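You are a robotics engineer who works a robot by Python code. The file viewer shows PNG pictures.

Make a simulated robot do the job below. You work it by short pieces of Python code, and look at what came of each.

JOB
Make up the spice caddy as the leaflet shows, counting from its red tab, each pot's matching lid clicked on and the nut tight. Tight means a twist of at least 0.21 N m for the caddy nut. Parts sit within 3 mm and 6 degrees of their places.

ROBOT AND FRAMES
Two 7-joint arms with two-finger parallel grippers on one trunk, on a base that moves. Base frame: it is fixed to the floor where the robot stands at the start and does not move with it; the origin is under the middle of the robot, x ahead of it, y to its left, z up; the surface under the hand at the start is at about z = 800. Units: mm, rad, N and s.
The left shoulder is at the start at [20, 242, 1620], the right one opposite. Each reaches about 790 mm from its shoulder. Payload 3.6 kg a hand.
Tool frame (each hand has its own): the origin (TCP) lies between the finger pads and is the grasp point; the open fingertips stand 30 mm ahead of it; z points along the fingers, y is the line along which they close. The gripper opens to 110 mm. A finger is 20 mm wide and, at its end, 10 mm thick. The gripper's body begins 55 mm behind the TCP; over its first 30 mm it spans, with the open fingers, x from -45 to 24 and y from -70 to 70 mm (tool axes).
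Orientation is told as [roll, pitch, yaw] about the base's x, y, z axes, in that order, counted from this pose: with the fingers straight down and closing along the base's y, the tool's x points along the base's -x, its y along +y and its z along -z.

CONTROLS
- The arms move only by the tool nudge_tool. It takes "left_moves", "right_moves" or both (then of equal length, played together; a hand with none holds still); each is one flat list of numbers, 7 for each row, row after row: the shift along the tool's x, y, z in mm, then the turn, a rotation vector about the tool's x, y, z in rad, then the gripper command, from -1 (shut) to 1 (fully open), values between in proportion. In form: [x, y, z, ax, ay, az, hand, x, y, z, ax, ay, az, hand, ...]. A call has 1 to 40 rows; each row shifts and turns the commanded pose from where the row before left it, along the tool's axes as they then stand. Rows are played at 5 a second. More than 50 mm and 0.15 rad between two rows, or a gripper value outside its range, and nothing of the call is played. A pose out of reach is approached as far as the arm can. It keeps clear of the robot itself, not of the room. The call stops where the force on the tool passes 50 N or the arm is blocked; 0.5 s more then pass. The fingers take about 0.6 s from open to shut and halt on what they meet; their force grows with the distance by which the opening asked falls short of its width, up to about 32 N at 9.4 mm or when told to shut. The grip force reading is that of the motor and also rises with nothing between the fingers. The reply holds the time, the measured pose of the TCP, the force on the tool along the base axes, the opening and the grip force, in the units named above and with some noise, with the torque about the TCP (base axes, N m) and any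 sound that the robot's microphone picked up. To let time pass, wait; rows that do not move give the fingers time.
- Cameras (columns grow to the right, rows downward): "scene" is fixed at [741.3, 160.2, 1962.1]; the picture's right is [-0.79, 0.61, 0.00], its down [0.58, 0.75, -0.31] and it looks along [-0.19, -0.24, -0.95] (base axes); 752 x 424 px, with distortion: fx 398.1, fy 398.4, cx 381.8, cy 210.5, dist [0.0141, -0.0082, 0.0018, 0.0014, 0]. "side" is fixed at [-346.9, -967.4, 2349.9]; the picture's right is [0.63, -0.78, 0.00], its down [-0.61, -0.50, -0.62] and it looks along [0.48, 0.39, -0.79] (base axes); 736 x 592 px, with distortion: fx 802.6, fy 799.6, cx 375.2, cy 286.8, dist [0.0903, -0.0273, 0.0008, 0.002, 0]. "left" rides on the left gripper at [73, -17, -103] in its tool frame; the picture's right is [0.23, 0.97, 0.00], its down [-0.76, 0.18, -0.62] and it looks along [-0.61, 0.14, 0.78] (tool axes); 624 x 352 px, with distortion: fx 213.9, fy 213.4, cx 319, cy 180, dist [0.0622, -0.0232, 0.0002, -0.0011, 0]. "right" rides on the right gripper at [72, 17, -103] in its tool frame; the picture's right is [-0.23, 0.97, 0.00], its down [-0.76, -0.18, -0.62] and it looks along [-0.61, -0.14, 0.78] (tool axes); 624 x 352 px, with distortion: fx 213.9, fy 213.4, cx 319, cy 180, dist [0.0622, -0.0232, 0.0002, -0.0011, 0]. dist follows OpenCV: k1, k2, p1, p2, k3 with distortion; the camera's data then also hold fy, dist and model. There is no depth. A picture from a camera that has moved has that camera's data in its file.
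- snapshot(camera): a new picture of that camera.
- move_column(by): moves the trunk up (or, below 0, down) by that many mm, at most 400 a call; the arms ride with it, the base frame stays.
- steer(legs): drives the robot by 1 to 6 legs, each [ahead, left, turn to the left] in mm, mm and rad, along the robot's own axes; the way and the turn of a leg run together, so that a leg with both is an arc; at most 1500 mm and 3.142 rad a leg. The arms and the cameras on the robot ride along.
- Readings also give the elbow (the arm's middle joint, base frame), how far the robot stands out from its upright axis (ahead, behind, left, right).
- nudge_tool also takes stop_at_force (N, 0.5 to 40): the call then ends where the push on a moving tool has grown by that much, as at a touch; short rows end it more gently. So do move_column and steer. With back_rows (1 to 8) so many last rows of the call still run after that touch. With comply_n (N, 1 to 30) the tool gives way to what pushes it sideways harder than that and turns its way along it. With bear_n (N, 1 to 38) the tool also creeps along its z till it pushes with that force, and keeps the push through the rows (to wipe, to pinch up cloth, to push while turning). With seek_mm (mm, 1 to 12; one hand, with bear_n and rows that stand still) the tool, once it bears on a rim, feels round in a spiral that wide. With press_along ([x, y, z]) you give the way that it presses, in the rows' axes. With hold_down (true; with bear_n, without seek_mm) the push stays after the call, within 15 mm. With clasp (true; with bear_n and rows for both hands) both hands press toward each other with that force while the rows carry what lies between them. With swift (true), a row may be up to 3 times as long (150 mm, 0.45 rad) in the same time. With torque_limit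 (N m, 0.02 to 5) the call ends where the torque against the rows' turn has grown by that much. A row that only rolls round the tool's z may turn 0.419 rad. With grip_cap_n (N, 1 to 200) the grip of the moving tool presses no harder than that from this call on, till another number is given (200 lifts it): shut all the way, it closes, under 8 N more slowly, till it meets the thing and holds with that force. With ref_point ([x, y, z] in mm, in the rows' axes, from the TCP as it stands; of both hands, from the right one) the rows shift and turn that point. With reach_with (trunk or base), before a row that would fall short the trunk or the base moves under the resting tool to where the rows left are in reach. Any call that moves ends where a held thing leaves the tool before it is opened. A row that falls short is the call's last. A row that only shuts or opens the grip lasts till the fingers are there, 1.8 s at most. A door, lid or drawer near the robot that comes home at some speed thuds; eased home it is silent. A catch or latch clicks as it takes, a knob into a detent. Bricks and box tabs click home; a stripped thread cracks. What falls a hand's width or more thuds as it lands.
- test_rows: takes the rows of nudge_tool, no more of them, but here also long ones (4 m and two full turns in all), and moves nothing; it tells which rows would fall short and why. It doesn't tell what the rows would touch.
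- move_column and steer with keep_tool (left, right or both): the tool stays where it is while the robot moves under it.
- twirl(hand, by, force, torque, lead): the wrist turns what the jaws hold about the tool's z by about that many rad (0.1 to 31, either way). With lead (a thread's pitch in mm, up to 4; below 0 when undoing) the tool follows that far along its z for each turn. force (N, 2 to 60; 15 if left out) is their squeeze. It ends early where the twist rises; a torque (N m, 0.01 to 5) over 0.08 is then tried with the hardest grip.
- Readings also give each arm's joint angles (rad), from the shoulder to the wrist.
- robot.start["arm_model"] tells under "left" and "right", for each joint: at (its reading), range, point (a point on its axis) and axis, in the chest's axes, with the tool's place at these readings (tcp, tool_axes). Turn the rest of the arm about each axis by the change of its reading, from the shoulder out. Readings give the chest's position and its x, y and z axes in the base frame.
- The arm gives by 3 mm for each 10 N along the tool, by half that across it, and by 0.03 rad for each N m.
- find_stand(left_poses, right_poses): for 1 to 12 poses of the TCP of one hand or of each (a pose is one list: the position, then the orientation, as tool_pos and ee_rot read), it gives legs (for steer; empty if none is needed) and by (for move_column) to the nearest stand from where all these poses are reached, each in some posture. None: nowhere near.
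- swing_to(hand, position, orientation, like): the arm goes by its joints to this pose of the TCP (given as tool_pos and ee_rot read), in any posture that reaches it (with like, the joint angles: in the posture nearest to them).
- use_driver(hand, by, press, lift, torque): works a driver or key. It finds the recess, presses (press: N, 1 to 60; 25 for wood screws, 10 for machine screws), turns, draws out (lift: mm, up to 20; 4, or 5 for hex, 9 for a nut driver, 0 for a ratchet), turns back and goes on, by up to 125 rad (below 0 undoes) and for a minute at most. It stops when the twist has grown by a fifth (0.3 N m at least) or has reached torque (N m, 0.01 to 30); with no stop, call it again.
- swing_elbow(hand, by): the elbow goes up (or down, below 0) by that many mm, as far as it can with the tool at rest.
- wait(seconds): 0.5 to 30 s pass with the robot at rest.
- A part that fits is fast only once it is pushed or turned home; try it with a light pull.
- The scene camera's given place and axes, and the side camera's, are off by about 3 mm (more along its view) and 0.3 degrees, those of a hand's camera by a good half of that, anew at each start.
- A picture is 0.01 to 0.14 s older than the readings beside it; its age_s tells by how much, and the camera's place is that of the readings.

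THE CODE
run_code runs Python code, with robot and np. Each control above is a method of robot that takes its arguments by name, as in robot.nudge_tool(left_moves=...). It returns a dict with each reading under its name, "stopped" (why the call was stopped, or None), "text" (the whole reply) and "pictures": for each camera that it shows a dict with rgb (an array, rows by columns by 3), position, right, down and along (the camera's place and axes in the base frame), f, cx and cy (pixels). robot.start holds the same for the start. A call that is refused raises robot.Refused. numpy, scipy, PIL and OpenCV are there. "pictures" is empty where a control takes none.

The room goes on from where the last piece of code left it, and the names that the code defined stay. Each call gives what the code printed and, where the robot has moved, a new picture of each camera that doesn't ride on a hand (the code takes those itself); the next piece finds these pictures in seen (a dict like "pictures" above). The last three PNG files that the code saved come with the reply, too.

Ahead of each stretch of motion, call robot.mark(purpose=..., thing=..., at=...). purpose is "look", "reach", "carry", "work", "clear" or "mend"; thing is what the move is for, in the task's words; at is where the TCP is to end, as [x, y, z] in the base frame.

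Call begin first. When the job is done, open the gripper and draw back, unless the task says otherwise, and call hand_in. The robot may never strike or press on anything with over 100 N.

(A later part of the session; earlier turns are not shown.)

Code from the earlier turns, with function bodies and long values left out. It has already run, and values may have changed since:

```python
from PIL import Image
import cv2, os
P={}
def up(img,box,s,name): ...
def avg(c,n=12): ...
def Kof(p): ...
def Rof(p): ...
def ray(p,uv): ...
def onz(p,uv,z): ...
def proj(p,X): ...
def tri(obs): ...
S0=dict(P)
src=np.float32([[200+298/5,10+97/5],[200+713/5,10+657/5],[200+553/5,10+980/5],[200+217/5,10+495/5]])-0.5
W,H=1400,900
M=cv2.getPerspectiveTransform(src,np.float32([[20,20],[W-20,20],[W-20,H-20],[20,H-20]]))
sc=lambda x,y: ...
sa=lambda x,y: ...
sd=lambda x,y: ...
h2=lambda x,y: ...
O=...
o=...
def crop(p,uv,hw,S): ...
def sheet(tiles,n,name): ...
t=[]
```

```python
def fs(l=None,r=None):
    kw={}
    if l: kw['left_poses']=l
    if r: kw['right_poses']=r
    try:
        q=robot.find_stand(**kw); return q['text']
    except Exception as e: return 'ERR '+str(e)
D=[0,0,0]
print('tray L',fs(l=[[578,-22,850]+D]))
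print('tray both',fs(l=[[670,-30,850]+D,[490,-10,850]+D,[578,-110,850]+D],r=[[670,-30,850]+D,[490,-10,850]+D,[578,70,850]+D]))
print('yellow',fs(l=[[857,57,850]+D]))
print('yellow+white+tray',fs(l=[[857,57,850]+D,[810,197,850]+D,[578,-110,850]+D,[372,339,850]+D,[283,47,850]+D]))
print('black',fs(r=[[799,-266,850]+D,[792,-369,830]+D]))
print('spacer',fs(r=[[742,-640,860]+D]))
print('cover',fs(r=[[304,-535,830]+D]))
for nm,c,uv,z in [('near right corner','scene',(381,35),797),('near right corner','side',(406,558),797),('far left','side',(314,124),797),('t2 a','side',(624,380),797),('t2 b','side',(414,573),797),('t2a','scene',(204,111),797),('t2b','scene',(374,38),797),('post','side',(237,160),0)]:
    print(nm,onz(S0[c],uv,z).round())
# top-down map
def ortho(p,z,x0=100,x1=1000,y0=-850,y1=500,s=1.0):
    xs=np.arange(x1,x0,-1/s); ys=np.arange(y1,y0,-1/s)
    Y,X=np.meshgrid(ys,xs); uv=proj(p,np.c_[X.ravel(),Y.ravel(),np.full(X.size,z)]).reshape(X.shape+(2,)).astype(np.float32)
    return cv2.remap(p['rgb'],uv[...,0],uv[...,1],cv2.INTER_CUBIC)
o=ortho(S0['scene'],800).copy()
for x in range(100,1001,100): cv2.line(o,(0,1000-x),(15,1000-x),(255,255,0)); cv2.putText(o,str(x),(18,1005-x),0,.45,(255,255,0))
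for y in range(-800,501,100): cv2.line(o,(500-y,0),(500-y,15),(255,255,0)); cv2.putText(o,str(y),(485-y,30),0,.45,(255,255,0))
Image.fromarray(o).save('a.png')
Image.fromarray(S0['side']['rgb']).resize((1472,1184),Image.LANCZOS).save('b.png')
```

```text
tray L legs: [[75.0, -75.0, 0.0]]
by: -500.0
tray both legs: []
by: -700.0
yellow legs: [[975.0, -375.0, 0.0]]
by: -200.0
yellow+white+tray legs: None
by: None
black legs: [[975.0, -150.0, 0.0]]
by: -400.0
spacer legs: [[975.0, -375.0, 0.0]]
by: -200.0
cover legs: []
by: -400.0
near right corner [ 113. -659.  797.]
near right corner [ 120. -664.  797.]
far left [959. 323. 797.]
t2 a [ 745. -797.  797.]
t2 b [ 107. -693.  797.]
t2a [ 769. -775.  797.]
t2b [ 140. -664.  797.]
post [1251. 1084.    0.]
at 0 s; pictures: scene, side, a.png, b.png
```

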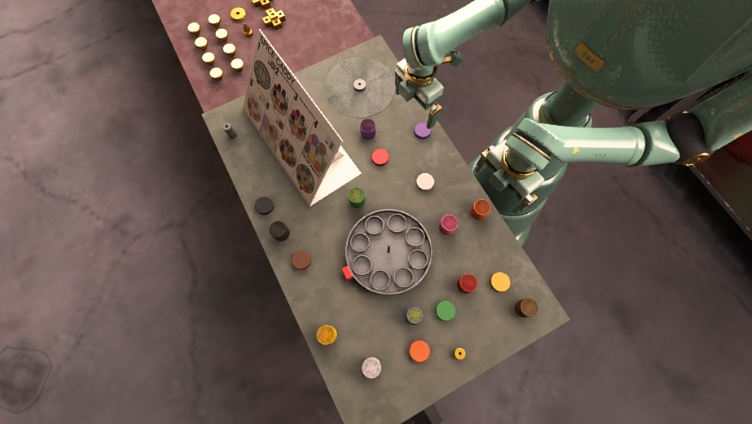

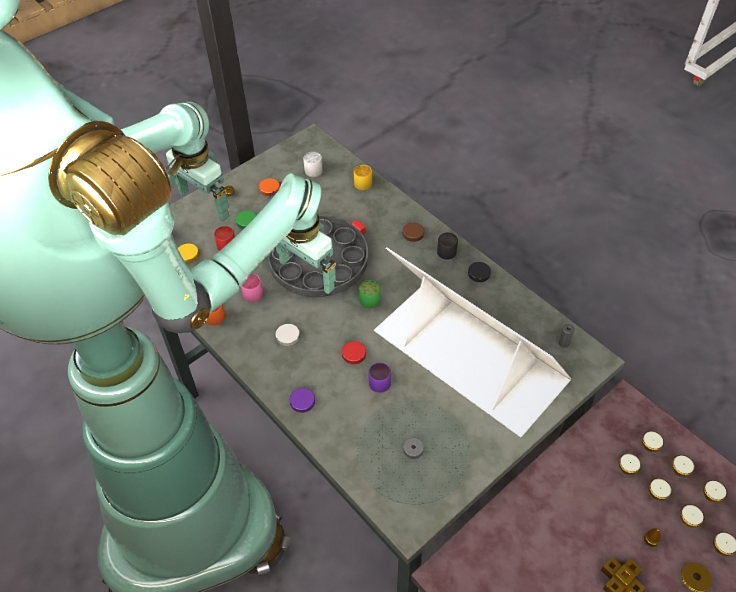

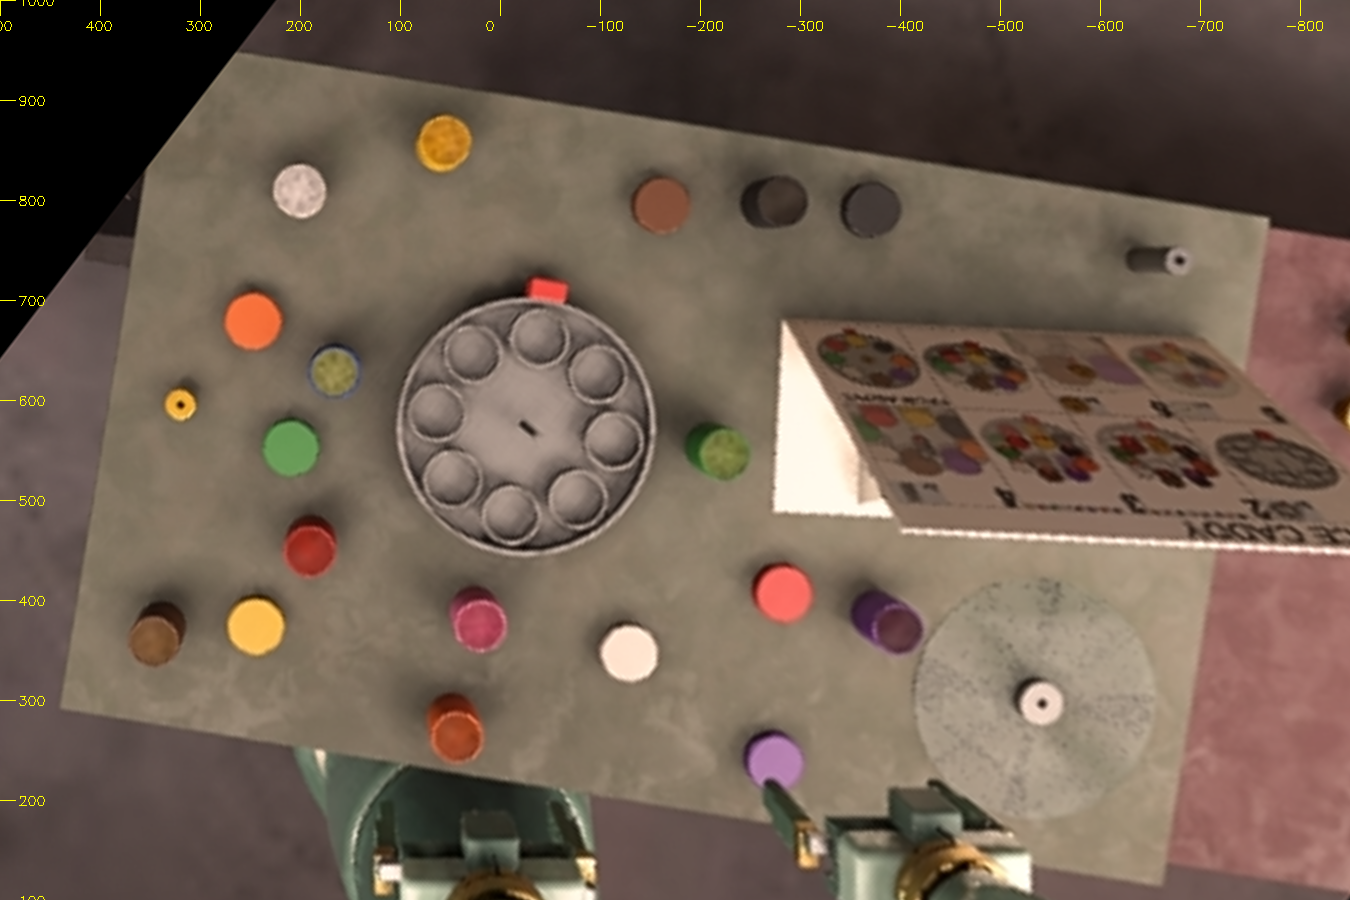

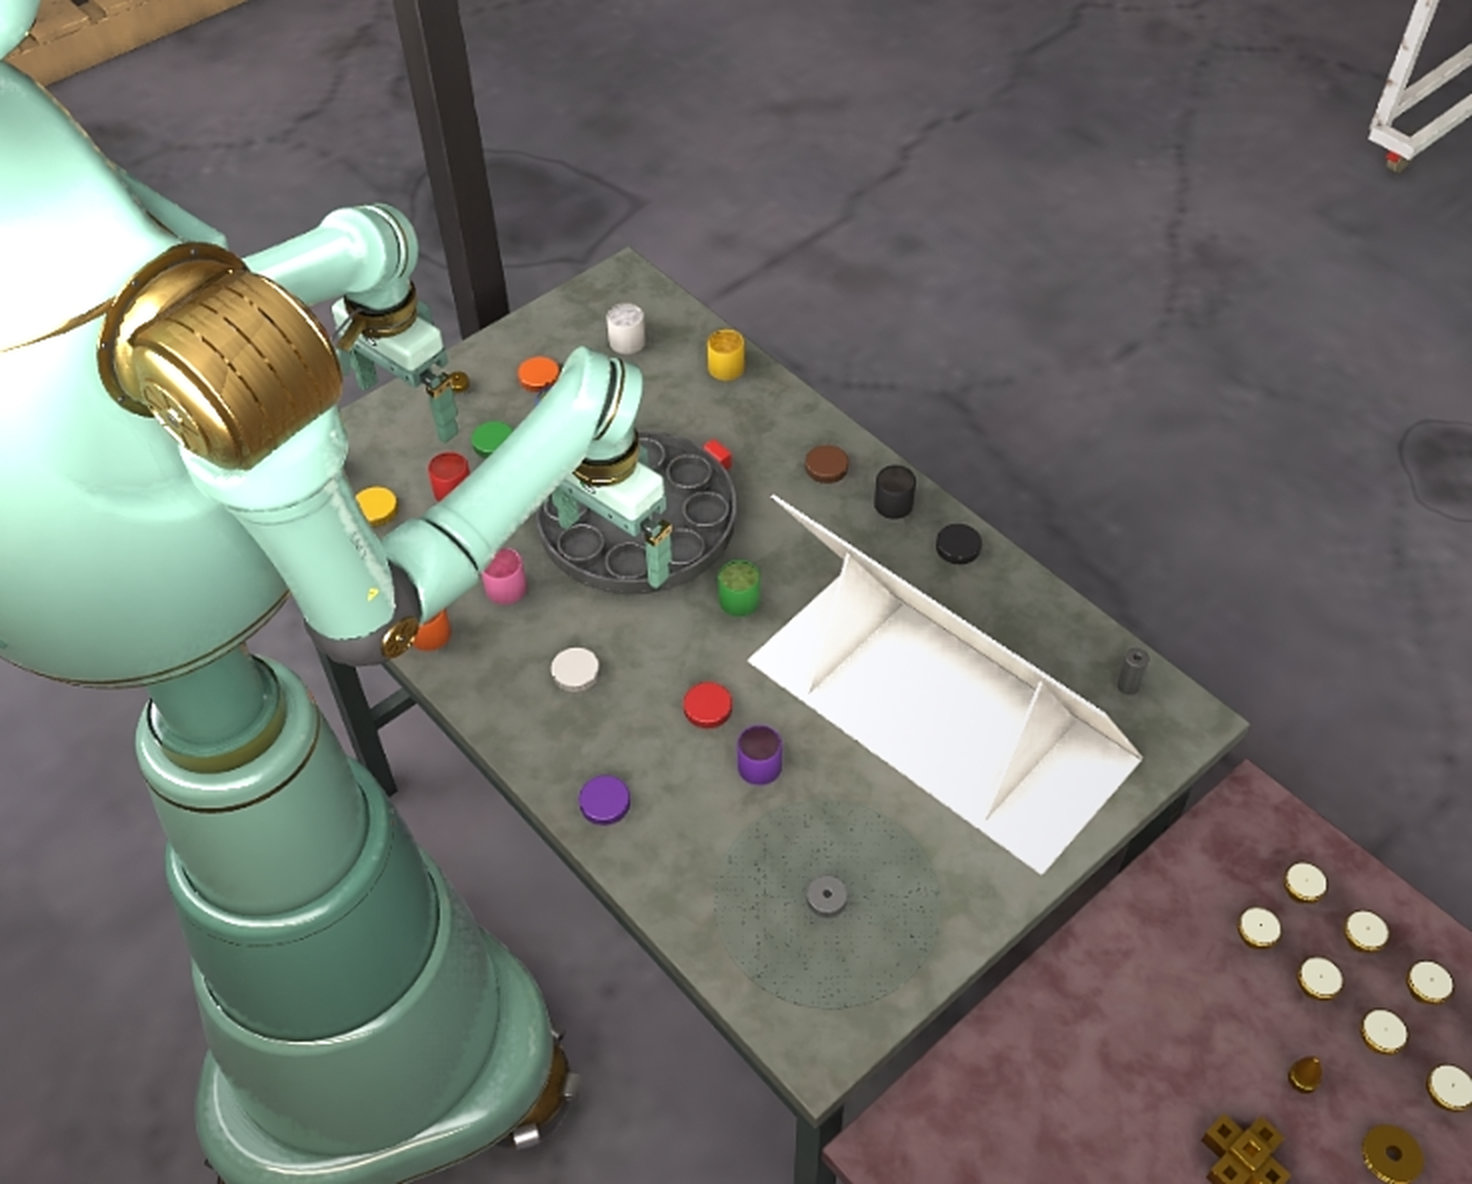

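```python
def fs2(l=None,r=None): return fs(l,r).replace('\n',' ')
for x in range(400,900,40):
    print(x,fs2(l=[[x,242,830]+D]),'|',fs2(l=[[x,242,830,0,-0.5,0]]),'|',fs2(l=[[x,242,830,0,-0.9,0]]))
for p in [-.3,-.5,-.7,-.9]:
    print(p,'yellow',fs2(l=[[857,57,830,0,p,-.25]]),'| black',fs2(r=[[792,-369,815,0,p,0]]),'| spacer',fs2(r=[[742,-640,850,0,p,-.4]]))
```

```text
400 legs: [] by: -300.0 | legs: [] by: -300.0 | legs: [] by: -300.0
440 legs: [] by: -400.0 | legs: [] by: -300.0 | legs: [] by: -300.0
480 legs: [] by: -400.0 | legs: [] by: -300.0 | legs: [] by: -300.0
520 legs: [] by: -500.0 | legs: [] by: -400.0 | legs: [] by: -400.0
560 legs: [] by: -500.0 | legs: [] by: -400.0 | legs: [] by: -400.0
600 legs: [] by: -600.0 | legs: [] by: -500.0 | legs: [] by: -400.0
640 legs: [[75.0, 0.0, 0.0]] by: -500.0 | legs: [] by: -500.0 | legs: [] by: -500.0
680 legs: [[75.0, 0.0, 0.0], [0.0, 0.0, -0.262]] by: -500.0 | legs: [] by: -600.0 | legs: [] by: -500.0
720 legs: [[75.0, 0.0, 0.0], [0.0, 0.0, -0.524]] by: -500.0 | legs: [[75.0, 0.0, 0.0]] by: -500.0 | legs: [] by: -600.0
760 legs: [[75.0, 75.0, 0.0], [0.0, 0.0, -0.524]] by: -500.0 | legs: [] by: -700.0 | legs: [] by: -600.0
800 legs: [[75.0, 150.0, 0.0], [0.0, 0.0, -1.047]] by: -500.0 | legs: [[75.0, 0.0, 0.0], [0.0, 0.0, -0.524]] by: -500.0 | legs: [] by: -700.0
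840 legs: [[1050.0, 0.0, 0.0]] by: -200.0 | legs: [[75.0, 75.0, 0.0], [0.0, 0.0, -0.524]] by: -500.0 | legs: [[75.0, 0.0, 0.0], [0.0, 0.0, -0.262]] by: -500.0
880 legs: [[1050.0, 0.0, 0.0]] by: -200.0 | legs: [[75.0, 150.0, 0.0], [0.0, 0.0, -1.047]] by: -500.0 | legs: [[75.0, 75.0, 0.0], [0.0, 0.0, -0.524]] by: -500.0
-0.3 yellow legs: [[75.0, 0.0, 0.0], [0.0, 0.0, -1.047]] by: -500.0 | black legs: [[75.0, -75.0, 0.0], [0.0, 0.0, 0.524]] by: -500.0 | spacer legs: [[0.0, -375.0, 0.0], [0.0, 0.0, 0.524]] by: -500.0
-0.5 yellow legs: [[75.0, 0.0, 0.0], [0.0, 0.0, -1.047]] by: -500.0 | black legs: [[75.0, -75.0, 0.0], [0.0, 0.0, 0.524]] by: -500.0 | spacer legs: [[0.0, -300.0, 0.0], [0.0, 0.0, 0.524]] by: -500.0
-0.7 yellow legs: [[75.0, -75.0, 0.0], [0.0, 0.0, -0.524]] by: -500.0 | black legs: [[75.0, -75.0, 0.0], [0.0, 0.0, 0.262]] by: -500.0 | spacer legs: [[0.0, -225.0, 0.0], [0.0, 0.0, 0.524]] by: -500.0
-0.9 yellow legs: [[75.0, 0.0, 0.0], [0.0, 0.0, -0.524]] by: -500.0 | black legs: [] by: -700.0 | spacer legs: [[75.0, -75.0, 0.0], [0.0, 0.0, 0.262]] by: -500.0
at 0 s; pictures: scene, side
```

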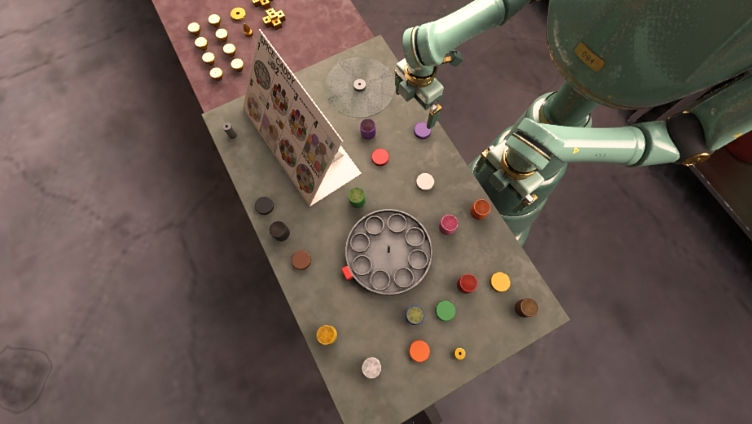

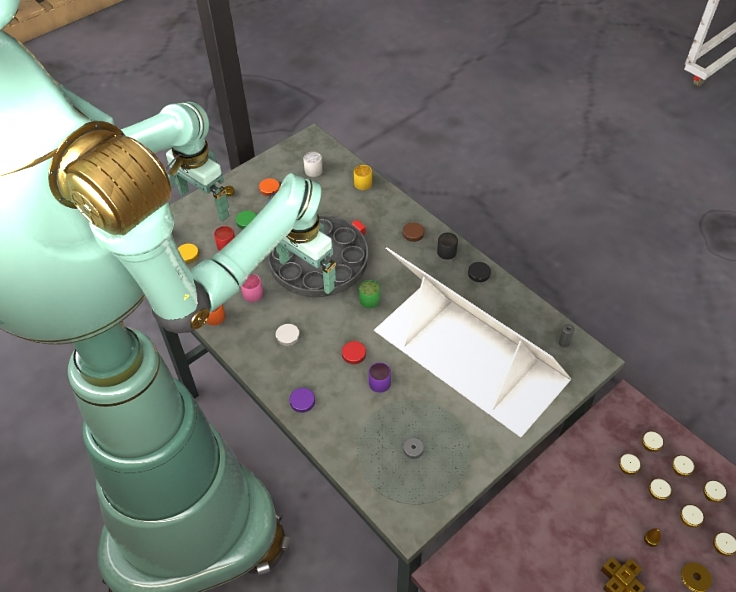

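```python
def draw(p,items,s=2,box=None,name='a.png',gain=1.0):
    img=np.clip(p['rgb'].astype(float)*gain,0,255).astype(np.uint8)
    if box is None: box=(0,0,img.shape[1],img.shape[0])
    x0,y0,x1,y1=box
    M=np.array([[s,0,-x0*s],[0,s,-y0*s]],float)
    o=cv2.warpAffine(img,M,(int((x1-x0)*s),int((y1-y0)*s)),flags=cv2.INTER_CUBIC)
    for X,col,*lab in items:
        uv=(proj(p,X).reshape(-1,2)-[x0,y0])*s
        for q in uv:
            if np.all(np.abs(q)<5000): cv2.circle(o,(int(round(q[0]*16)),int(round(q[1]*16))),14,col,-1,cv2.LINE_AA,4)
        if lab: cv2.putText(o,lab[0],(int(uv[0,0])+4,int(uv[0,1])),0,.45,col,1,cv2.LINE_AA)
    if name: Image.fromarray(o).save(name)
    return o
def circ(c,r,z,n=60):
    a=np.linspace(0,2*np.pi,n,endpoint=False); return np.c_[c[0]+r*np.cos(a),c[1]+r*np.sin(a),np.full(n,z)]
it=[([[0,0,z]],(255,0,0),str(z)) for z in range(0,1701,100)]
it+=[(circ((0,0),r,z,120),(255,255,0)) for r,z in [(270,150),(150,600),(130,800),(100,1000),(150,1300)]]
draw(S0['side'],it,2.4,(0,0,400,592),'a.png')
draw(S0['scene'],it,3.5,(400,0,752,330),'b.png',gain=1.6)
it=[([[x,y,0]],(255,255,0),f'{x/1000},{y/1000}') for x in range(0,2001,500) for y in range(500,2501,500)]
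draw(S0['left'],it,4,(324,0,624,352),'c.png')
```

```text
at 0 s; pictures: a.png, b.png, c.png
```

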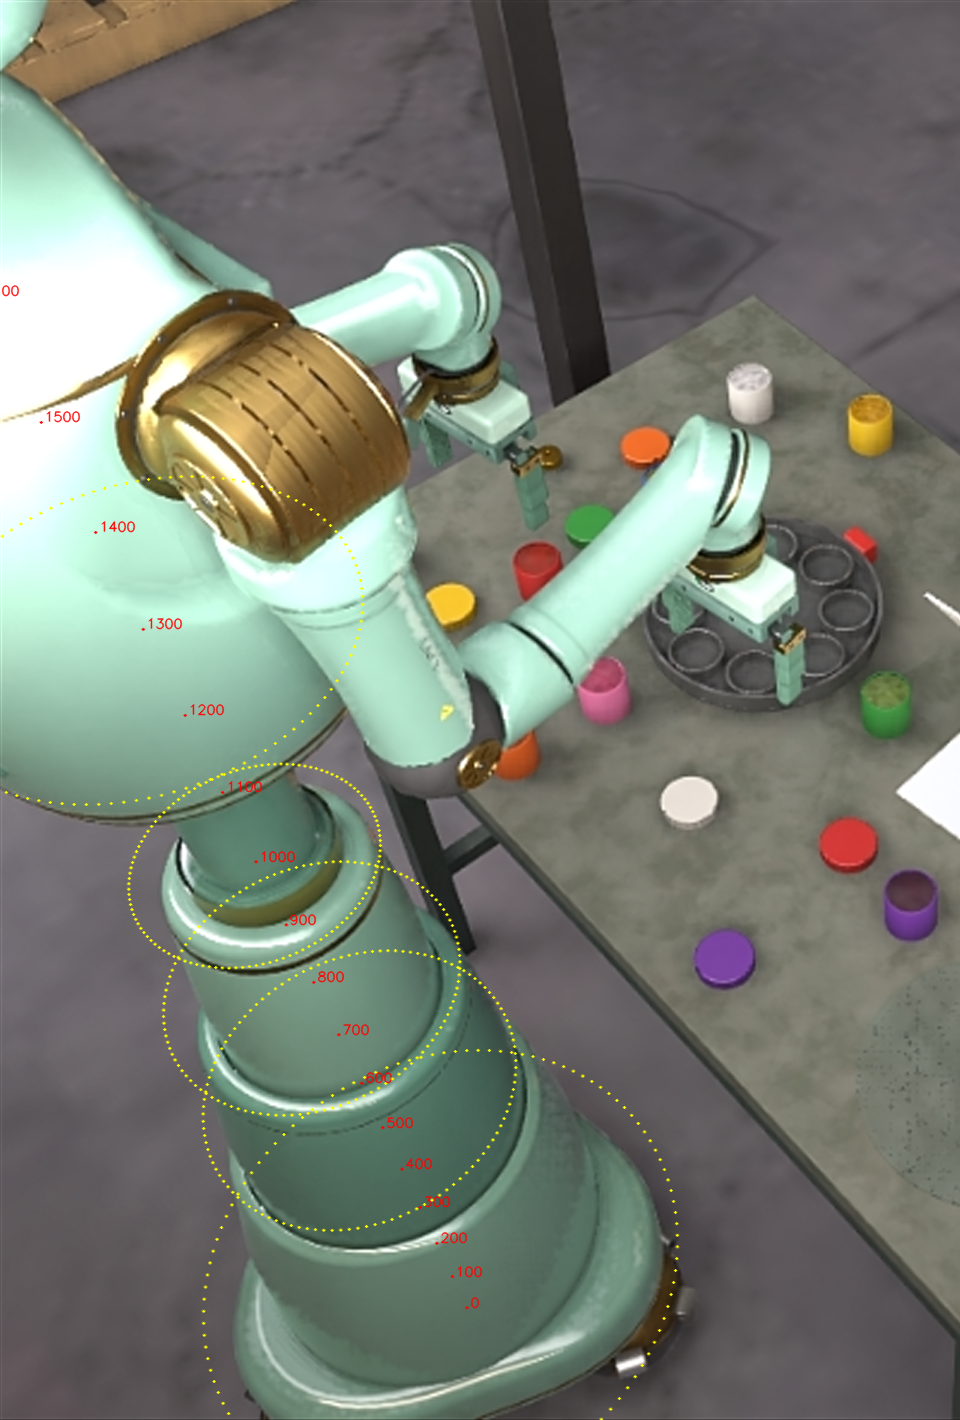

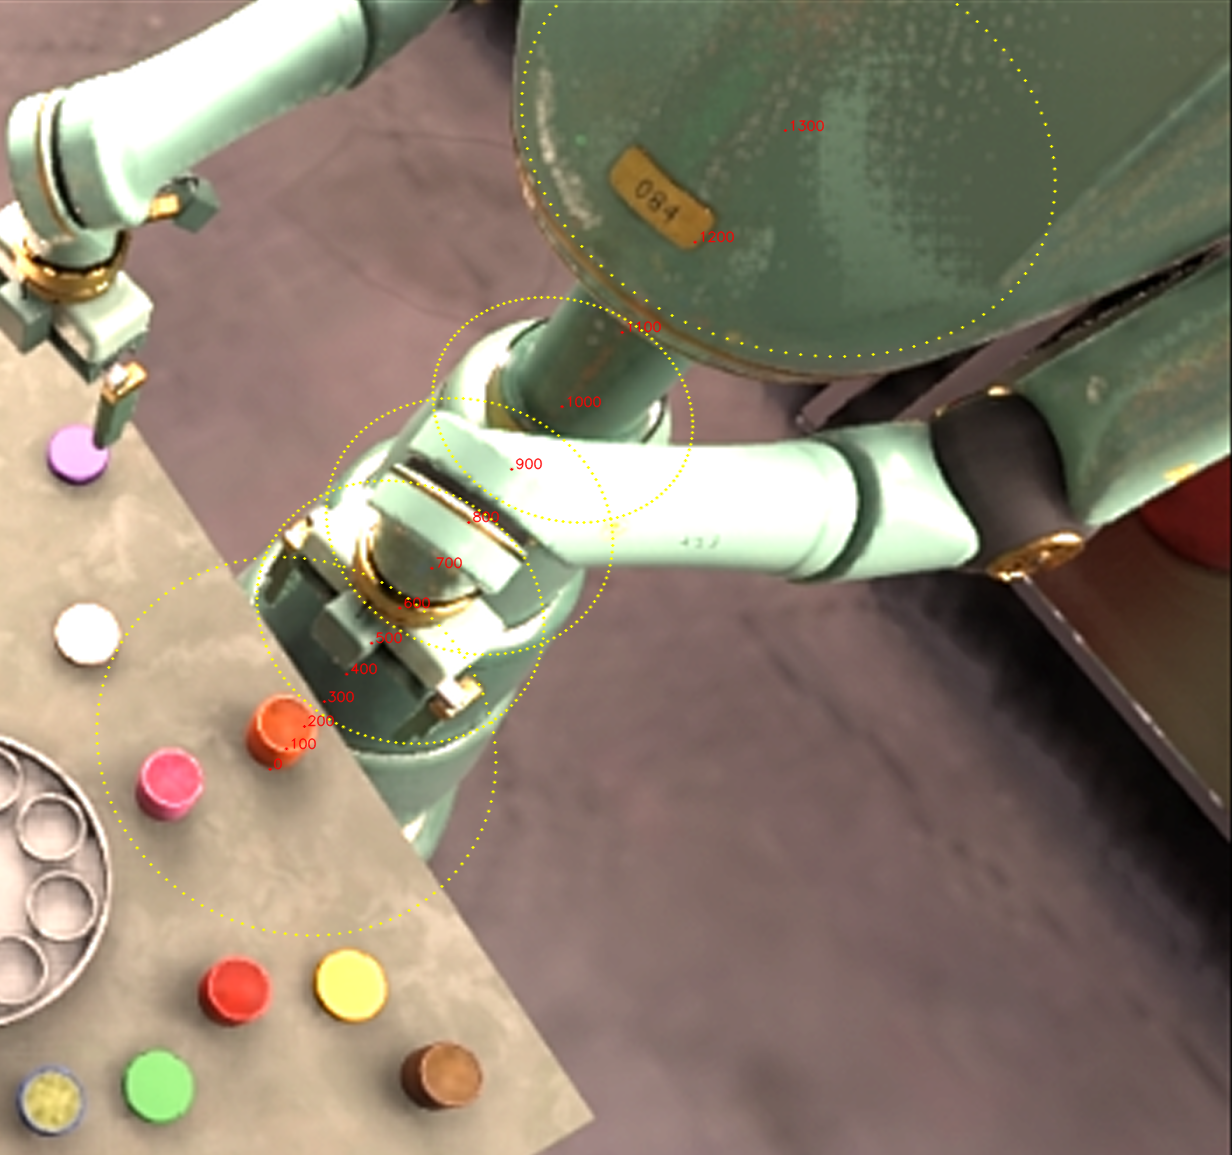

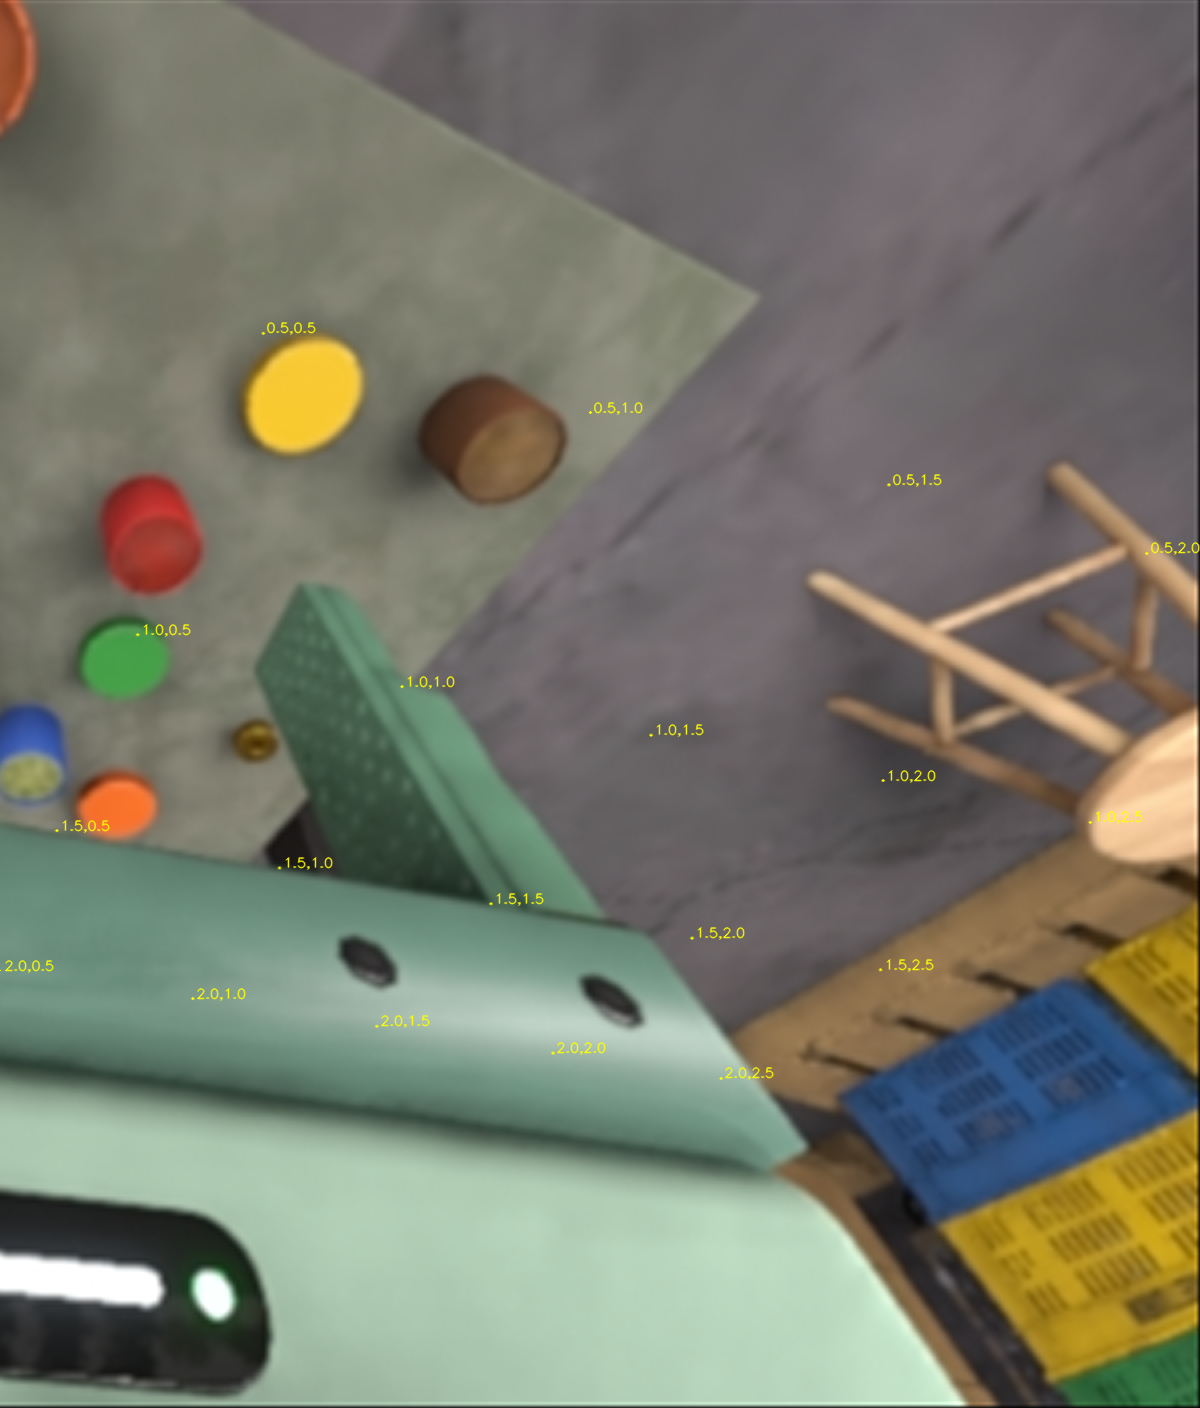

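```python
for z in [1430,1230,1130,1030,930]:
    print(z,[ (x,fs2(l=[[x,242,z]+D],r=[[x,-242,z]+D]).replace('legs: ','').replace('.0','')) for x in (600,660,700,740,800)])
for y0 in [150,-150]:
  for z in [1130,1030]:
    print(y0,z,[ (x,fs2(l=[[x,242+y0,z]+D],r=[[x,-242+y0,z]+D]).replace('legs: ','').replace('.0','')) for x in (660,700,740,800)])
from scipy.spatial.transform import Rotation as Rot
R0=np.diag([-1.,1,-1])
def Rtool(rpy): return Rot.from_euler('xyz',rpy).as_matrix()@R0
for tgt in [(600,242,830),(650,242,830),(700,242,830),(750,242,830)]:
    d=Rtool([0,0,0]).T@(np.array(tgt)-robot.start['left_tool_pos'])
    print(tgt,robot.test_rows(left_moves=[*d,0,0,0,1])['text'])
```

```text
1430 [(600, '[[75, 0, 0]] by: -100'), (660, '[[1050, -150, 0]] by: 0'), (700, '[[1050, -150, 0]] by: 0'), (740, '[[1050, -150, 0]] by: 0'), (800, '[[1050, -150, 0]] by: 0')]
1230 [(600, '[[75, 0, 0]] by: -300'), (660, '[[1050, -150, 0]] by: 0'), (700, '[[1050, -150, 0]] by: 0'), (740, '[[1050, -150, 0]] by: 0'), (800, '[[1050, -150, 0]] by: 0')]
1130 [(600, '[[75, 0, 0]] by: -400'), (660, '[[1050, 0, 0]] by: -100'), (700, '[[1050, 0, 0]] by: -100'), (740, '[[1050, -150, 0]] by: 0'), (800, '[[1050, -150, 0]] by: 0')]
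1030 [(600, '[[75, 0, 0]] by: -400'), (660, '[[75, 0, 0]] by: -500'), (700, '[[1050, 0, 0]] by: -100'), (740, '[[1050, 0, 0]] by: -100'), (800, '[[1050, 0, 0]] by: -100')]
930 [(600, '[[75, 0, 0]] by: -400'), (660, '[[75, 0, 0]] by: -500'), (700, '[[1050, 0, 0]] by: -200'), (740, '[[1050, 0, 0]] by: -200'), (800, '[[1050, 0, 0]] by: -100')]
150 1130 [(660, '[[1050, 0, 0]] by: -100'), (700, '[[1050, 0, 0]] by: -100'), (740, '[[1050, 0, 0]] by: -100'), (800, '[[1050, 0, 0]] by: -100')]
150 1030 [(660, '[[75, 150, 0]] by: -500'), (700, '[[1050, 0, 0]] by: -200'), (740, '[[1050, 0, 0]] by: -100'), (800, '[[1050, 0, 0]] by: -100')]
-150 1130 [(660, '[[975, -375, 0]] by: -100'), (700, '[[1050, -150, 0]] by: 0'), (740, '[[1050, -150, 0]] by: 0'), (800, '[[1050, -150, 0]] by: 0')]
-150 1030 [(660, '[[75, -75, 0]] by: -500'), (700, '[[975, -375, 0]] by: -100'), (740, '[[975, -375, 0]] by: -100'), (800, '[[1050, -150, 0]] by: 0')]
(600, 242, 830) left hand would fall short: row 1 (row 1: the arm is stretched; short by 262.0 mm and 0.0 rad; the last pose is in reach with the trunk moved by -450.0 mm; with reach_with the robot looks for a place from which the rows are in reach)
(650, 242, 830) left hand would fall short: row 1 (row 1: the arm is stretched; short by 297.0 mm and 0.0 rad; the last pose is in reach with the trunk moved by -550.0 mm; with reach_with the robot looks for a place from which the rows are in reach)
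(700, 242, 830) left hand would fall short: row 1 (row 1: the arm is stretched; short by 334.0 mm and 0.0 rad; the last pose is in reach with the trunk moved by -650.0 mm; with reach_with the robot looks for a place from which the rows are in reach)
(750, 242, 830) left hand would fall short: row 1 (row 1: the arm is stretched; short by 373.0 mm and 0.0 rad; the last pose is in reach with the trunk moved by -650.0 mm; with reach_with the robot looks for a place from which the rows are in reach)
at 0 s; pictures: scene, side
```

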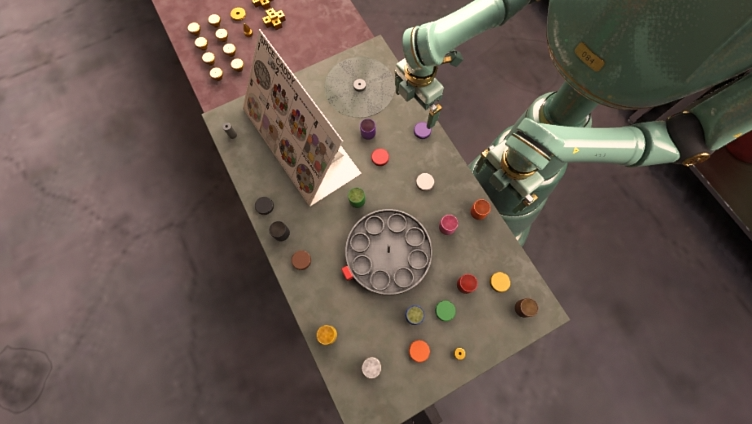

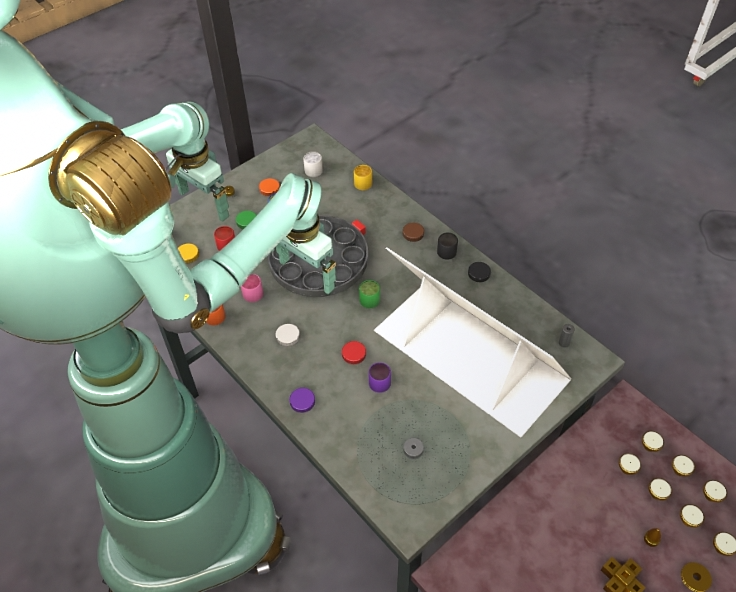

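```python
from scipy.optimize import least_squares
from scipy.ndimage import map_coordinates, gaussian_filter1d
import copy
def view(c,n=10):
    ims=[];pos=[];Rs=[];tp=[];tr=[];gw=[]
    for i in range(n):
        r=robot.snapshot(camera=c); p=r['pictures'][c]
        ims.append(p['rgb'].astype(np.float32)); pos.append(p['position']); Rs.append([p['right'],p['down'],p['along']])
        if c in('left','right') and c+'_tool_pos' in r:
            tp.append(r[c+'_tool_pos']); tr.append(r[c+'_ee_rot']); gw.append(r[c+'_grip_width'])
    p=dict(p); p['f32']=np.mean(ims,0); p['rgb']=np.clip(p['f32']+.5,0,255).astype(np.uint8)
    p['position']=np.mean(pos,0); R=np.mean(Rs,0); p['right'],p['down'],p['along']=R; p['cam']=c; p['psd']=np.std(pos,0); p['rsd']=np.std(Rs,0).max()
    if tp: p['tp']=np.mean(tp,0); p['tR']=Rot.from_euler('xyz',tr).mean().as_matrix()@R0; p['gw']=np.mean(gw)
    p['keys']=list(r.keys())
    return p
V0={c:view(c,16) for c in ['scene','side','left','right']}
for c in V0: print(c,V0[c]['position'].round(2),V0[c]['psd'].round(2),V0[c]['rsd'],V0[c].get('tp'))
print(V0['left']['keys'])
```

```text
scene [ 741.3  160.2 1962.1] [0. 0. 0.] 3.3306690738754696e-16 None
side [-346.9 -967.4 2349.9] [0. 0. 0.] 2.220446049250313e-16 None
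left [ 270.2   48.4 1257.9] [0. 0. 0.] 1.1102230246251565e-16 None
right [ 275.4 -201.4 1236.2] [0. 0. 0.] 3.3306690738754696e-16 None
['stopped', 'text', 'taken', 'pictures']
at 0 s; pictures: none, as the robot has not moved
```

```python
src='''
import numpy as np, cv2
from scipy.spatial.transform import Rotation as Rot
from scipy.optimize import least_squares
from scipy.ndimage import map_coordinates, gaussian_filter1d
CAMS=['scene','side','left','right']
def corr(v,G):
    c=v['cam']; R=Rof(v)
    d=np.array([G.get(f'{c}.{i}',0.) for i in range(6)])
    if 'id' in v: d=d+np.array([G.get(f"v{v['id']}.{i}",0.) for i in range(6)])
    q={k:v[k] for k in ('f','fy','cx','cy','dist','rgb','f32','cam') if k in v}
    q['position']=v['position']+R.T@d[:3]
    R2=Rot.from_rotvec(d[3:]*1e-3).as_matrix()@R
    q['right'],q['down'],q['along']=R2
    return q
# a shape: name -> function G -> (x,y,r,z0,z1,kind)
def shape(n,G):
    if n.startswith('lid_'): return G[n+'.x'],G[n+'.y'],G['rl'],G['zt'],G['zt']+G['hl'],'cyl'
    if n.startswith('pot_'): return G[n+'.x'],G[n+'.y'],G['rp'],G['zt'],G['zt']+G['hp'],'cyl'
    if n.startswith('inp_'): return G[n+'.x'],G[n+'.y'],G['rp'],G['zt']+25,G['zt']+G['hf']+G['hp'],'top'
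    if n.startswith('onl_'): return G[n+'.x'],G[n+'.y'],G['rl'],G['zl']-G['hl'],G['zl'],'cyl'
    if n.startswith('ring'):
        a=G['ph']+int(n[4])*np.pi/4
        return G['tray.x']+G['Rc']*np.cos(a),G['tray.y']+G['Rc']*np.sin(a),G['rr'],0,G['zt']+G['hr'],'ridge'
    if n=='rim': return G['tray.x'],G['tray.y'],G['Rt'],0,G['zt']+G['ht'],'ridge'
    if n=='spacer': return G['spacer.x'],G['spacer.y'],G['rs'],G['zt'],G['zt']+G['hs'],'cyl'
    if n=='hub': return G['hub.x'],G['hub.y'],G['rh'],G['zt']+3,G['zt']+G['hh'],'cyl'
    if n=='nut': return G['nut.x'],G['nut.y'],G['rn'],G['zt']+G['hn0'],G['zt']+G['hn'],'cyl'
def pts(sh,a,t):
    x,y,r,z0,z1,_=sh
    return np.c_[x+r*np.cos(a),y+r*np.sin(a),z0+(z1-z0)*t]
def samples(q,sh,N=48):
    x,y,r,z0,z1,kind=sh
    a=np.linspace(0,2*np.pi,N,endpoint=False)
    if kind=='ridge': return a,np.ones(N),np.zeros(N,bool)
    C=q['position']; D=np.hypot(C[0]-x,C[1]-y); a0=np.arctan2(C[1]-y,C[0]-x)
    if D<=r: return a,np.ones(N),np.zeros(N,bool)
    b=np.arccos(r/D); near=np.abs((a-a0+np.pi)%(2*np.pi)-np.pi)<b
    t=np.where(near,0.,1.); side=np.zeros(N,bool)
    if kind=='top': a,t,side=a[~near],t[~near],side[~near]
    if z1-z0>20:
        ts=np.linspace(.15,.85,5)
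        a=np.r_[a,np.full(5,a0+b),np.full(5,a0-b)]; t=np.r_[t,ts,ts]; side=np.r_[side,np.ones(10,bool)]
    return a,t,side
def samp(img,uv):
    return np.stack([map_coordinates(img[...,k],[uv[...,1],uv[...,0]],order=1,mode='nearest') for k in range(3)],-1)
def robotmask(c):
    r,g,b=c[...,0],c[...,1],c[...,2]
    return (g>1.15*r+3)&(b>r+2)&(b>0.62*g)&(b<1.0*g)
def edges(v,n,G,w=2.5):
    q=corr(v,G); sh=shape(n,G); a,t,side=samples(q,sh,96 if n=='rim' else 48)
    X=pts(sh,a,t)
    c=(X-q['position'])@Rof(q).T
    if np.any(c[:,2]<20) or np.any(np.abs(c[:,:2]/c[:,2:]).max(1)>1.9): return None
    uv=proj(q,X)
    T=np.where(side[:,None],proj(q,X+[0,0,.3])-uv,proj(q,pts(sh,a+.01,t))-uv); T/=np.linalg.norm(T,axis=1,keepdims=True)
    N=np.c_[T[:,1],-T[:,0]]
    out=proj(q,X+.3*np.c_[np.cos(a),np.sin(a),0*a])-uv
    N*=np.sign((N*out).sum(1))[:,None]
    s=np.arange(-w-2,w+2.01,.25)
    U=uv[:,None]+s[None,:,None]*N[:,None]
    H,W=v['f32'].shape[:2]
    ok=(U[...,0].min(1)>1)&(U[...,0].max(1)<W-2)&(U[...,1].min(1)>1)&(U[...,1].max(1)<H-2)
    C=samp(v['f32'],U)
    ok&=robotmask(C).sum(1)<3
    if 'mask' in v:
        ok&=~v['mask'][np.clip(uv[:,1].round().astype(int),0,H-1),np.clip(uv[:,0].round().astype(int),0,W-1)]
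    if sh[5]=='ridge':
        L=C.mean(2); f=-gaussian_filter1d(L,4,axis=1,order=2,mode='nearest')*16; thr=0.8
    else:
        d=gaussian_filter1d(C,2,axis=1,order=1,mode='nearest')*4
        f=np.linalg.norm(d,axis=2); thr=5
        col=n.split('_')[-1]
        if col in('red','green','yellow','orange','purple','pink','blue','brown','nut'):
            Cn=C-C.mean(2,keepdims=True)
            e=Cn[:,np.abs(s+w)<1].mean(1)-Cn[:,np.abs(s-w)<1].mean(1); en=np.linalg.norm(e,axis=1,keepdims=True)
            em=np.median(e[ok],0) if ok.any() else e[0]
            ok&=(e@em)/(en[:,0]*np.linalg.norm(em)+1e-6)>.7
            f=-(d*(e/(en+1e-6))[:,None]).sum(2); thr=2.5
    fm=np.where(np.abs(s)<=w,f,-1e9); i=fm.argmax(1); k=np.arange(len(i))
    ok&=(np.abs(s[i])<w-.01)&(f[k,i]>thr)
    den=f[k,i-1]-2*f[k,i]+f[k,i+1]; off=s[i]+.25*.5*(f[k,i-1]-f[k,i+1])/np.minimum(den,-1e-9)
    if ok.sum()<10: return None
    return dict(n=n,a=a[ok],t=t[ok],N=N[ok],uv=(uv+off[:,None]*N)[ok])
def resid(v,E,G):
    q=corr(v,G)
    X=np.vstack([pts(shape(e['n'],G),e['a'],e['t']) for e in E])
    b=np.concatenate([np.full(len(e['a']),0. if shape(e['n'],G)[5]=='ridge' else G.get('bias.'+v['cam'],0.)) for e in E])
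    return ((proj(q,X)-np.vstack([e['uv'] for e in E]))*np.vstack([e['N'] for e in E])).sum(1)+b
def solve(views,G,free,prior,ws=(3,2,1.5),sig=0.6,quiet=False):
    G=dict(G)
    for k in free: G.setdefault(k,0.)
    for w in ws:
        EE=[[e for e in (edges(v,n,G,w*v.get('ws',1)) for n in v['objs']) if e] for v in views]
        for it in range(2):
            H=np.zeros((len(free),)*2); g=np.zeros(len(free))
            for v,E in zip(views,EE):
                if not E: continue
                r=resid(v,E,G); names={e['n'] for e in E}
                idx=[]
                for j,k in enumerate(free):
                    h=k.split('.')[0]
                    if '.' in k and h not in names and h not in(v['cam'],f"v{v.get('id')}",'tray') and k!='bias.'+v['cam']: continue
                    idx.append(j)
                J=np.zeros((len(r),len(idx)))
                for m,j in enumerate(idx):
                    G2=dict(G); G2[free[j]]+=1e-3; J[:,m]=(resid(v,E,G2)-r)/1e-3
                wt=1/(1+(r/.4)**2)/(sig*v.get('sig',1))**2
                H[np.ix_(idx,idx)]+=J.T@(J*wt[:,None]); g[idx]+=J.T@(r*wt)
            for j,k in enumerate(free):
                m,s=prior.get(k,(G[k],30.)); H[j,j]+=1/s**2; g[j]+=(G[k]-m)/s**2
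            d=-np.linalg.solve(H,g)
            for j,k in enumerate(free): G[k]+=d[j]
    sd=dict(zip(free,np.sqrt(np.diag(np.linalg.inv(H)))))
    if not quiet: print('med res',[(v['cam'],v.get('id'),round(float(np.median(np.abs(resid(v,E,G)))),2)) for v,E in zip(views,EE) if E])
    return G,sd,EE
def overlay(v,G,E=None,s=3,box=None,name='a.png',objs=None,gain=1.):
    q=corr(v,G); it=[]
    for n in objs or v['objs']:
        sh=shape(n,G); a,t,_=samples(q,sh,40); X=pts(sh,a,t)
        c=(X-q['position'])@Rof(q).T
        if np.any(c[:,2]<20) or np.any(np.abs(c[:,:2]/c[:,2:]).max(1)>1.9): continue
        it.append((X,(0,255,255)))
    return draw(q,it,s,box,name,gain)
'''
open('fit.py','w').write(src); exec(src)
G={}
for k,o in O.items():
    if k[:4] in('lid_','pot_') or k in('nut','spacer','cover'):
        z={'lid':810,'pot':846,'nut':812,'spa':858,'cov':814}[k[:3]]
        X=onz(V0['scene'],o['scene'],z); n='hub' if k=='cover' else k
        G[n+'.x'],G[n+'.y']=X[:2]
G.update({'zt':798.,'rl':27.,'hl':12.,'rp':24.,'hp':48.,'hf':3.,'tray.x':577.5,'tray.y':-23.5,'Rc':87.,'ph':-0.15,'rr':26.5,'hr':14.,'Rt':124.,'ht':22.,'rs':12.,'hs':60.,'rh':20.,'hh':15.,'rn':16.,'hn0':6.,'hn':14.})
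rings=[f'ring{i}' for i in range(8)]
allo=[k for k in O if k[:4] in('lid_','pot_')]+['nut','spacer','hub']
V0['scene']['objs']=[k for k in allo if k!='lid_purple']+rings+['rim']
V0['side']['objs']=['lid_purple','lid_red','lid_white','lid_black','lid_brown','lid_yellow','lid_orange','pot_purple','pot_green','pot_black','pot_yellow','pot_white','pot_pink','hub','spacer','ring0','ring7','ring4','ring5']
V0['left']['objs']=['lid_red','lid_white','lid_yellow','lid_green','lid_orange','pot_purple','pot_red','pot_brown','pot_orange','pot_pink','pot_blue','nut','ring0','ring1','ring2','ring3','ring4','ring7','rim']
V0['right']['objs']=['lid_red','lid_white','lid_green','lid_orange','lid_purple','lid_yellow','pot_purple','pot_green','pot_red','pot_pink','pot_blue','nut','hub','ring3','ring4','ring6','ring7','rim']
prior={}
for c in CAMS:
    for i in range(6):
        prior[f'{c}.{i}']=(0.,([3,3,5,5,5,5] if c in('scene','side') else [1.6,1.6,2.5,2.8,2.8,2.8])[i])
    prior['bias.'+c]=(0.,.2)
prior['ph']=(-.15,.1)
# first pull the side camera in with the hand-picked points
def f(d):
    g={f'side.{i}':d[i] for i in range(6)}; q=corr(V0['side'],g); r=[]
    for k,o in O.items():
        if 'side' in o and k[:4] in('lid_','pot_'): r+=list(proj(q,[G[k+'.x'],G[k+'.y'],810 if k[0]=='l' else 846])-o['side'])
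    return np.r_[r,d/np.array([3,3,5,5,5,5])]
d=least_squares(f,np.zeros(6)).x; G.update({f'side.{i}':d[i] for i in range(6)}); print(d.round(1))
free=[k for k in G if k not in('hf',)]+[k for k in prior if k not in G]
G,sdv,EE=solve(list(V0.values()),G,free,prior,ws=(3,2.5,2,1.5))
for k in free: print(k,round(G[k],2),'+-',round(sdv[k],2),end=' | ')
overlay(V0['scene'],G,s=3.5,box=(210,50,560,390),name='a.png')
overlay(V0['left'],G,s=3,box=(0,0,500,240),name='b.png')
overlay(V0['right'],G,s=2.6,box=(100,0,624,220),name='c.png')
```

```text
[-0.6  1.2 -6.   0.8  3.3 -4. ]
med res [('scene', None, 0.18), ('side', None, 0.14), ('left', None, 0.15), ('right', None, 0.15)]
lid_purple.x 245.23 +- 1.28 | lid_purple.y -271.41 +- 1.17 | lid_red.x 412.49 +- 1.35 | lid_red.y -279.19 +- 1.2 | lid_white.x 353.3 +- 1.29 | lid_white.y -126.39 +- 1.08 | lid_black.x 792.55 +- 1.99 | lid_black.y -366.42 +- 1.56 | lid_brown.x 796.12 +- 1.96 | lid_brown.y -158.24 +- 1.39 | lid_yellow.x 378.85 +- 1.44 | lid_yellow.y 243.21 +- 1.51 | lid_green.x 555.17 +- 1.61 | lid_green.y 208.78 +- 1.5 | lid_orange.x 680.76 +- 1.83 | lid_orange.y 246.58 +- 1.62 | pot_purple.x 388.84 +- 1.35 | pot_purple.y -374.74 +- 1.3 | pot_green.x 555.88 +- 1.51 | pot_green.y -208.33 +- 1.2 | pot_black.x 798.44 +- 1.96 | pot_black.y -263.18 +- 1.44 | pot_yellow.x 855.18 +- 2.11 | pot_yellow.y 60.1 +- 1.49 | pot_white.x 808.17 +- 2.05 | pot_white.y 199.88 +- 1.61 | pot_red.x 462.02 +- 1.47 | pot_red.y 188.93 +- 1.42 | pot_brown.x 374.92 +- 1.5 | pot_brown.y 338.11 +- 1.72 | pot_orange.x 285.01 +- 1.31 | pot_orange.y 47.53 +- 1.18 | pot_pink.x 391.34 +- 1.33 | pot_pink.y 25.1 +- 1.16 | pot_blue.x 633.2 +- 1.74 | pot_blue.y 165.63 +- 1.48 | nut.x 598.31 +- 1.73 | nut.y 318.25 +- 1.73 | hub.x 306.01 +- 1.41 | hub.y -532.49 +-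 1.56 | spacer.x 743.26 +- 2.0 | spacer.y -637.23 +- 1.96 | zt 800.56 +- 2.08 | rl 27.53 +- 0.16 | hl 11.06 +- 0.35 | rp 24.89 +- 0.15 | hp 47.08 +- 0.32 | tray.x 577.55 +- 1.54 | tray.y -22.13 +- 1.2 | Rc 87.72 +- 0.25 | ph -0.16 +- 0.0 | rr 27.08 +- 0.09 | hr 19.56 +- 0.28 | Rt 123.85 +- 0.35 | ht 24.64 +- 0.4 | rs 13.73 +- 0.3 | hs 55.42 +- 1.09 | rh 18.7 +- 0.27 | hh 15.49 +- 0.78 | rn 13.99 +- 0.26 | hn0 4.15 +- 0.64 | hn 13.32 +- 0.61 | side.0 0.06 +- 2.16 | side.1 2.52 +- 1.94 | side.2 -1.87 +- 4.05 | side.3 -1.63 +- 0.9 | side.4 3.08 +- 1.1 | side.5 -1.55 +- 1.37 | scene.0 4.31 +- 2.01 | scene.1 -2.42 +- 1.9 | scene.2 2.66 +- 2.36 | scene.3 3.51 +- 1.4 | scene.4 4.89 +- 1.48 | scene.5 0.98 +- 1.57 | bias.scene -0.15 +- 0.05 | bias.side -0.11 +- 0.06 | left.0 0.67 +- 1.15 | left.1 1.86 +- 1.12 | left.2 -0.28 +- 1.57 | left.3 1.7 +- 1.2 | left.4 2.49 +- 1.34 | left.5 0.72 +- 1.27 | bias.left -0.25 +- 0.07 | right.0 -0.5 +- 1.08 | right.1 0.13 +- 1.12 | right.2 3.07 +- 1.57 | right.3 1.95 +- 1.29 | right.4 -1.43 +- 1.19 | right.5 -1.74 +- 1.23 | bias.right -0.13 +- 0.08 |
at 0 s; pictures: a.png, b.png, c.png
```

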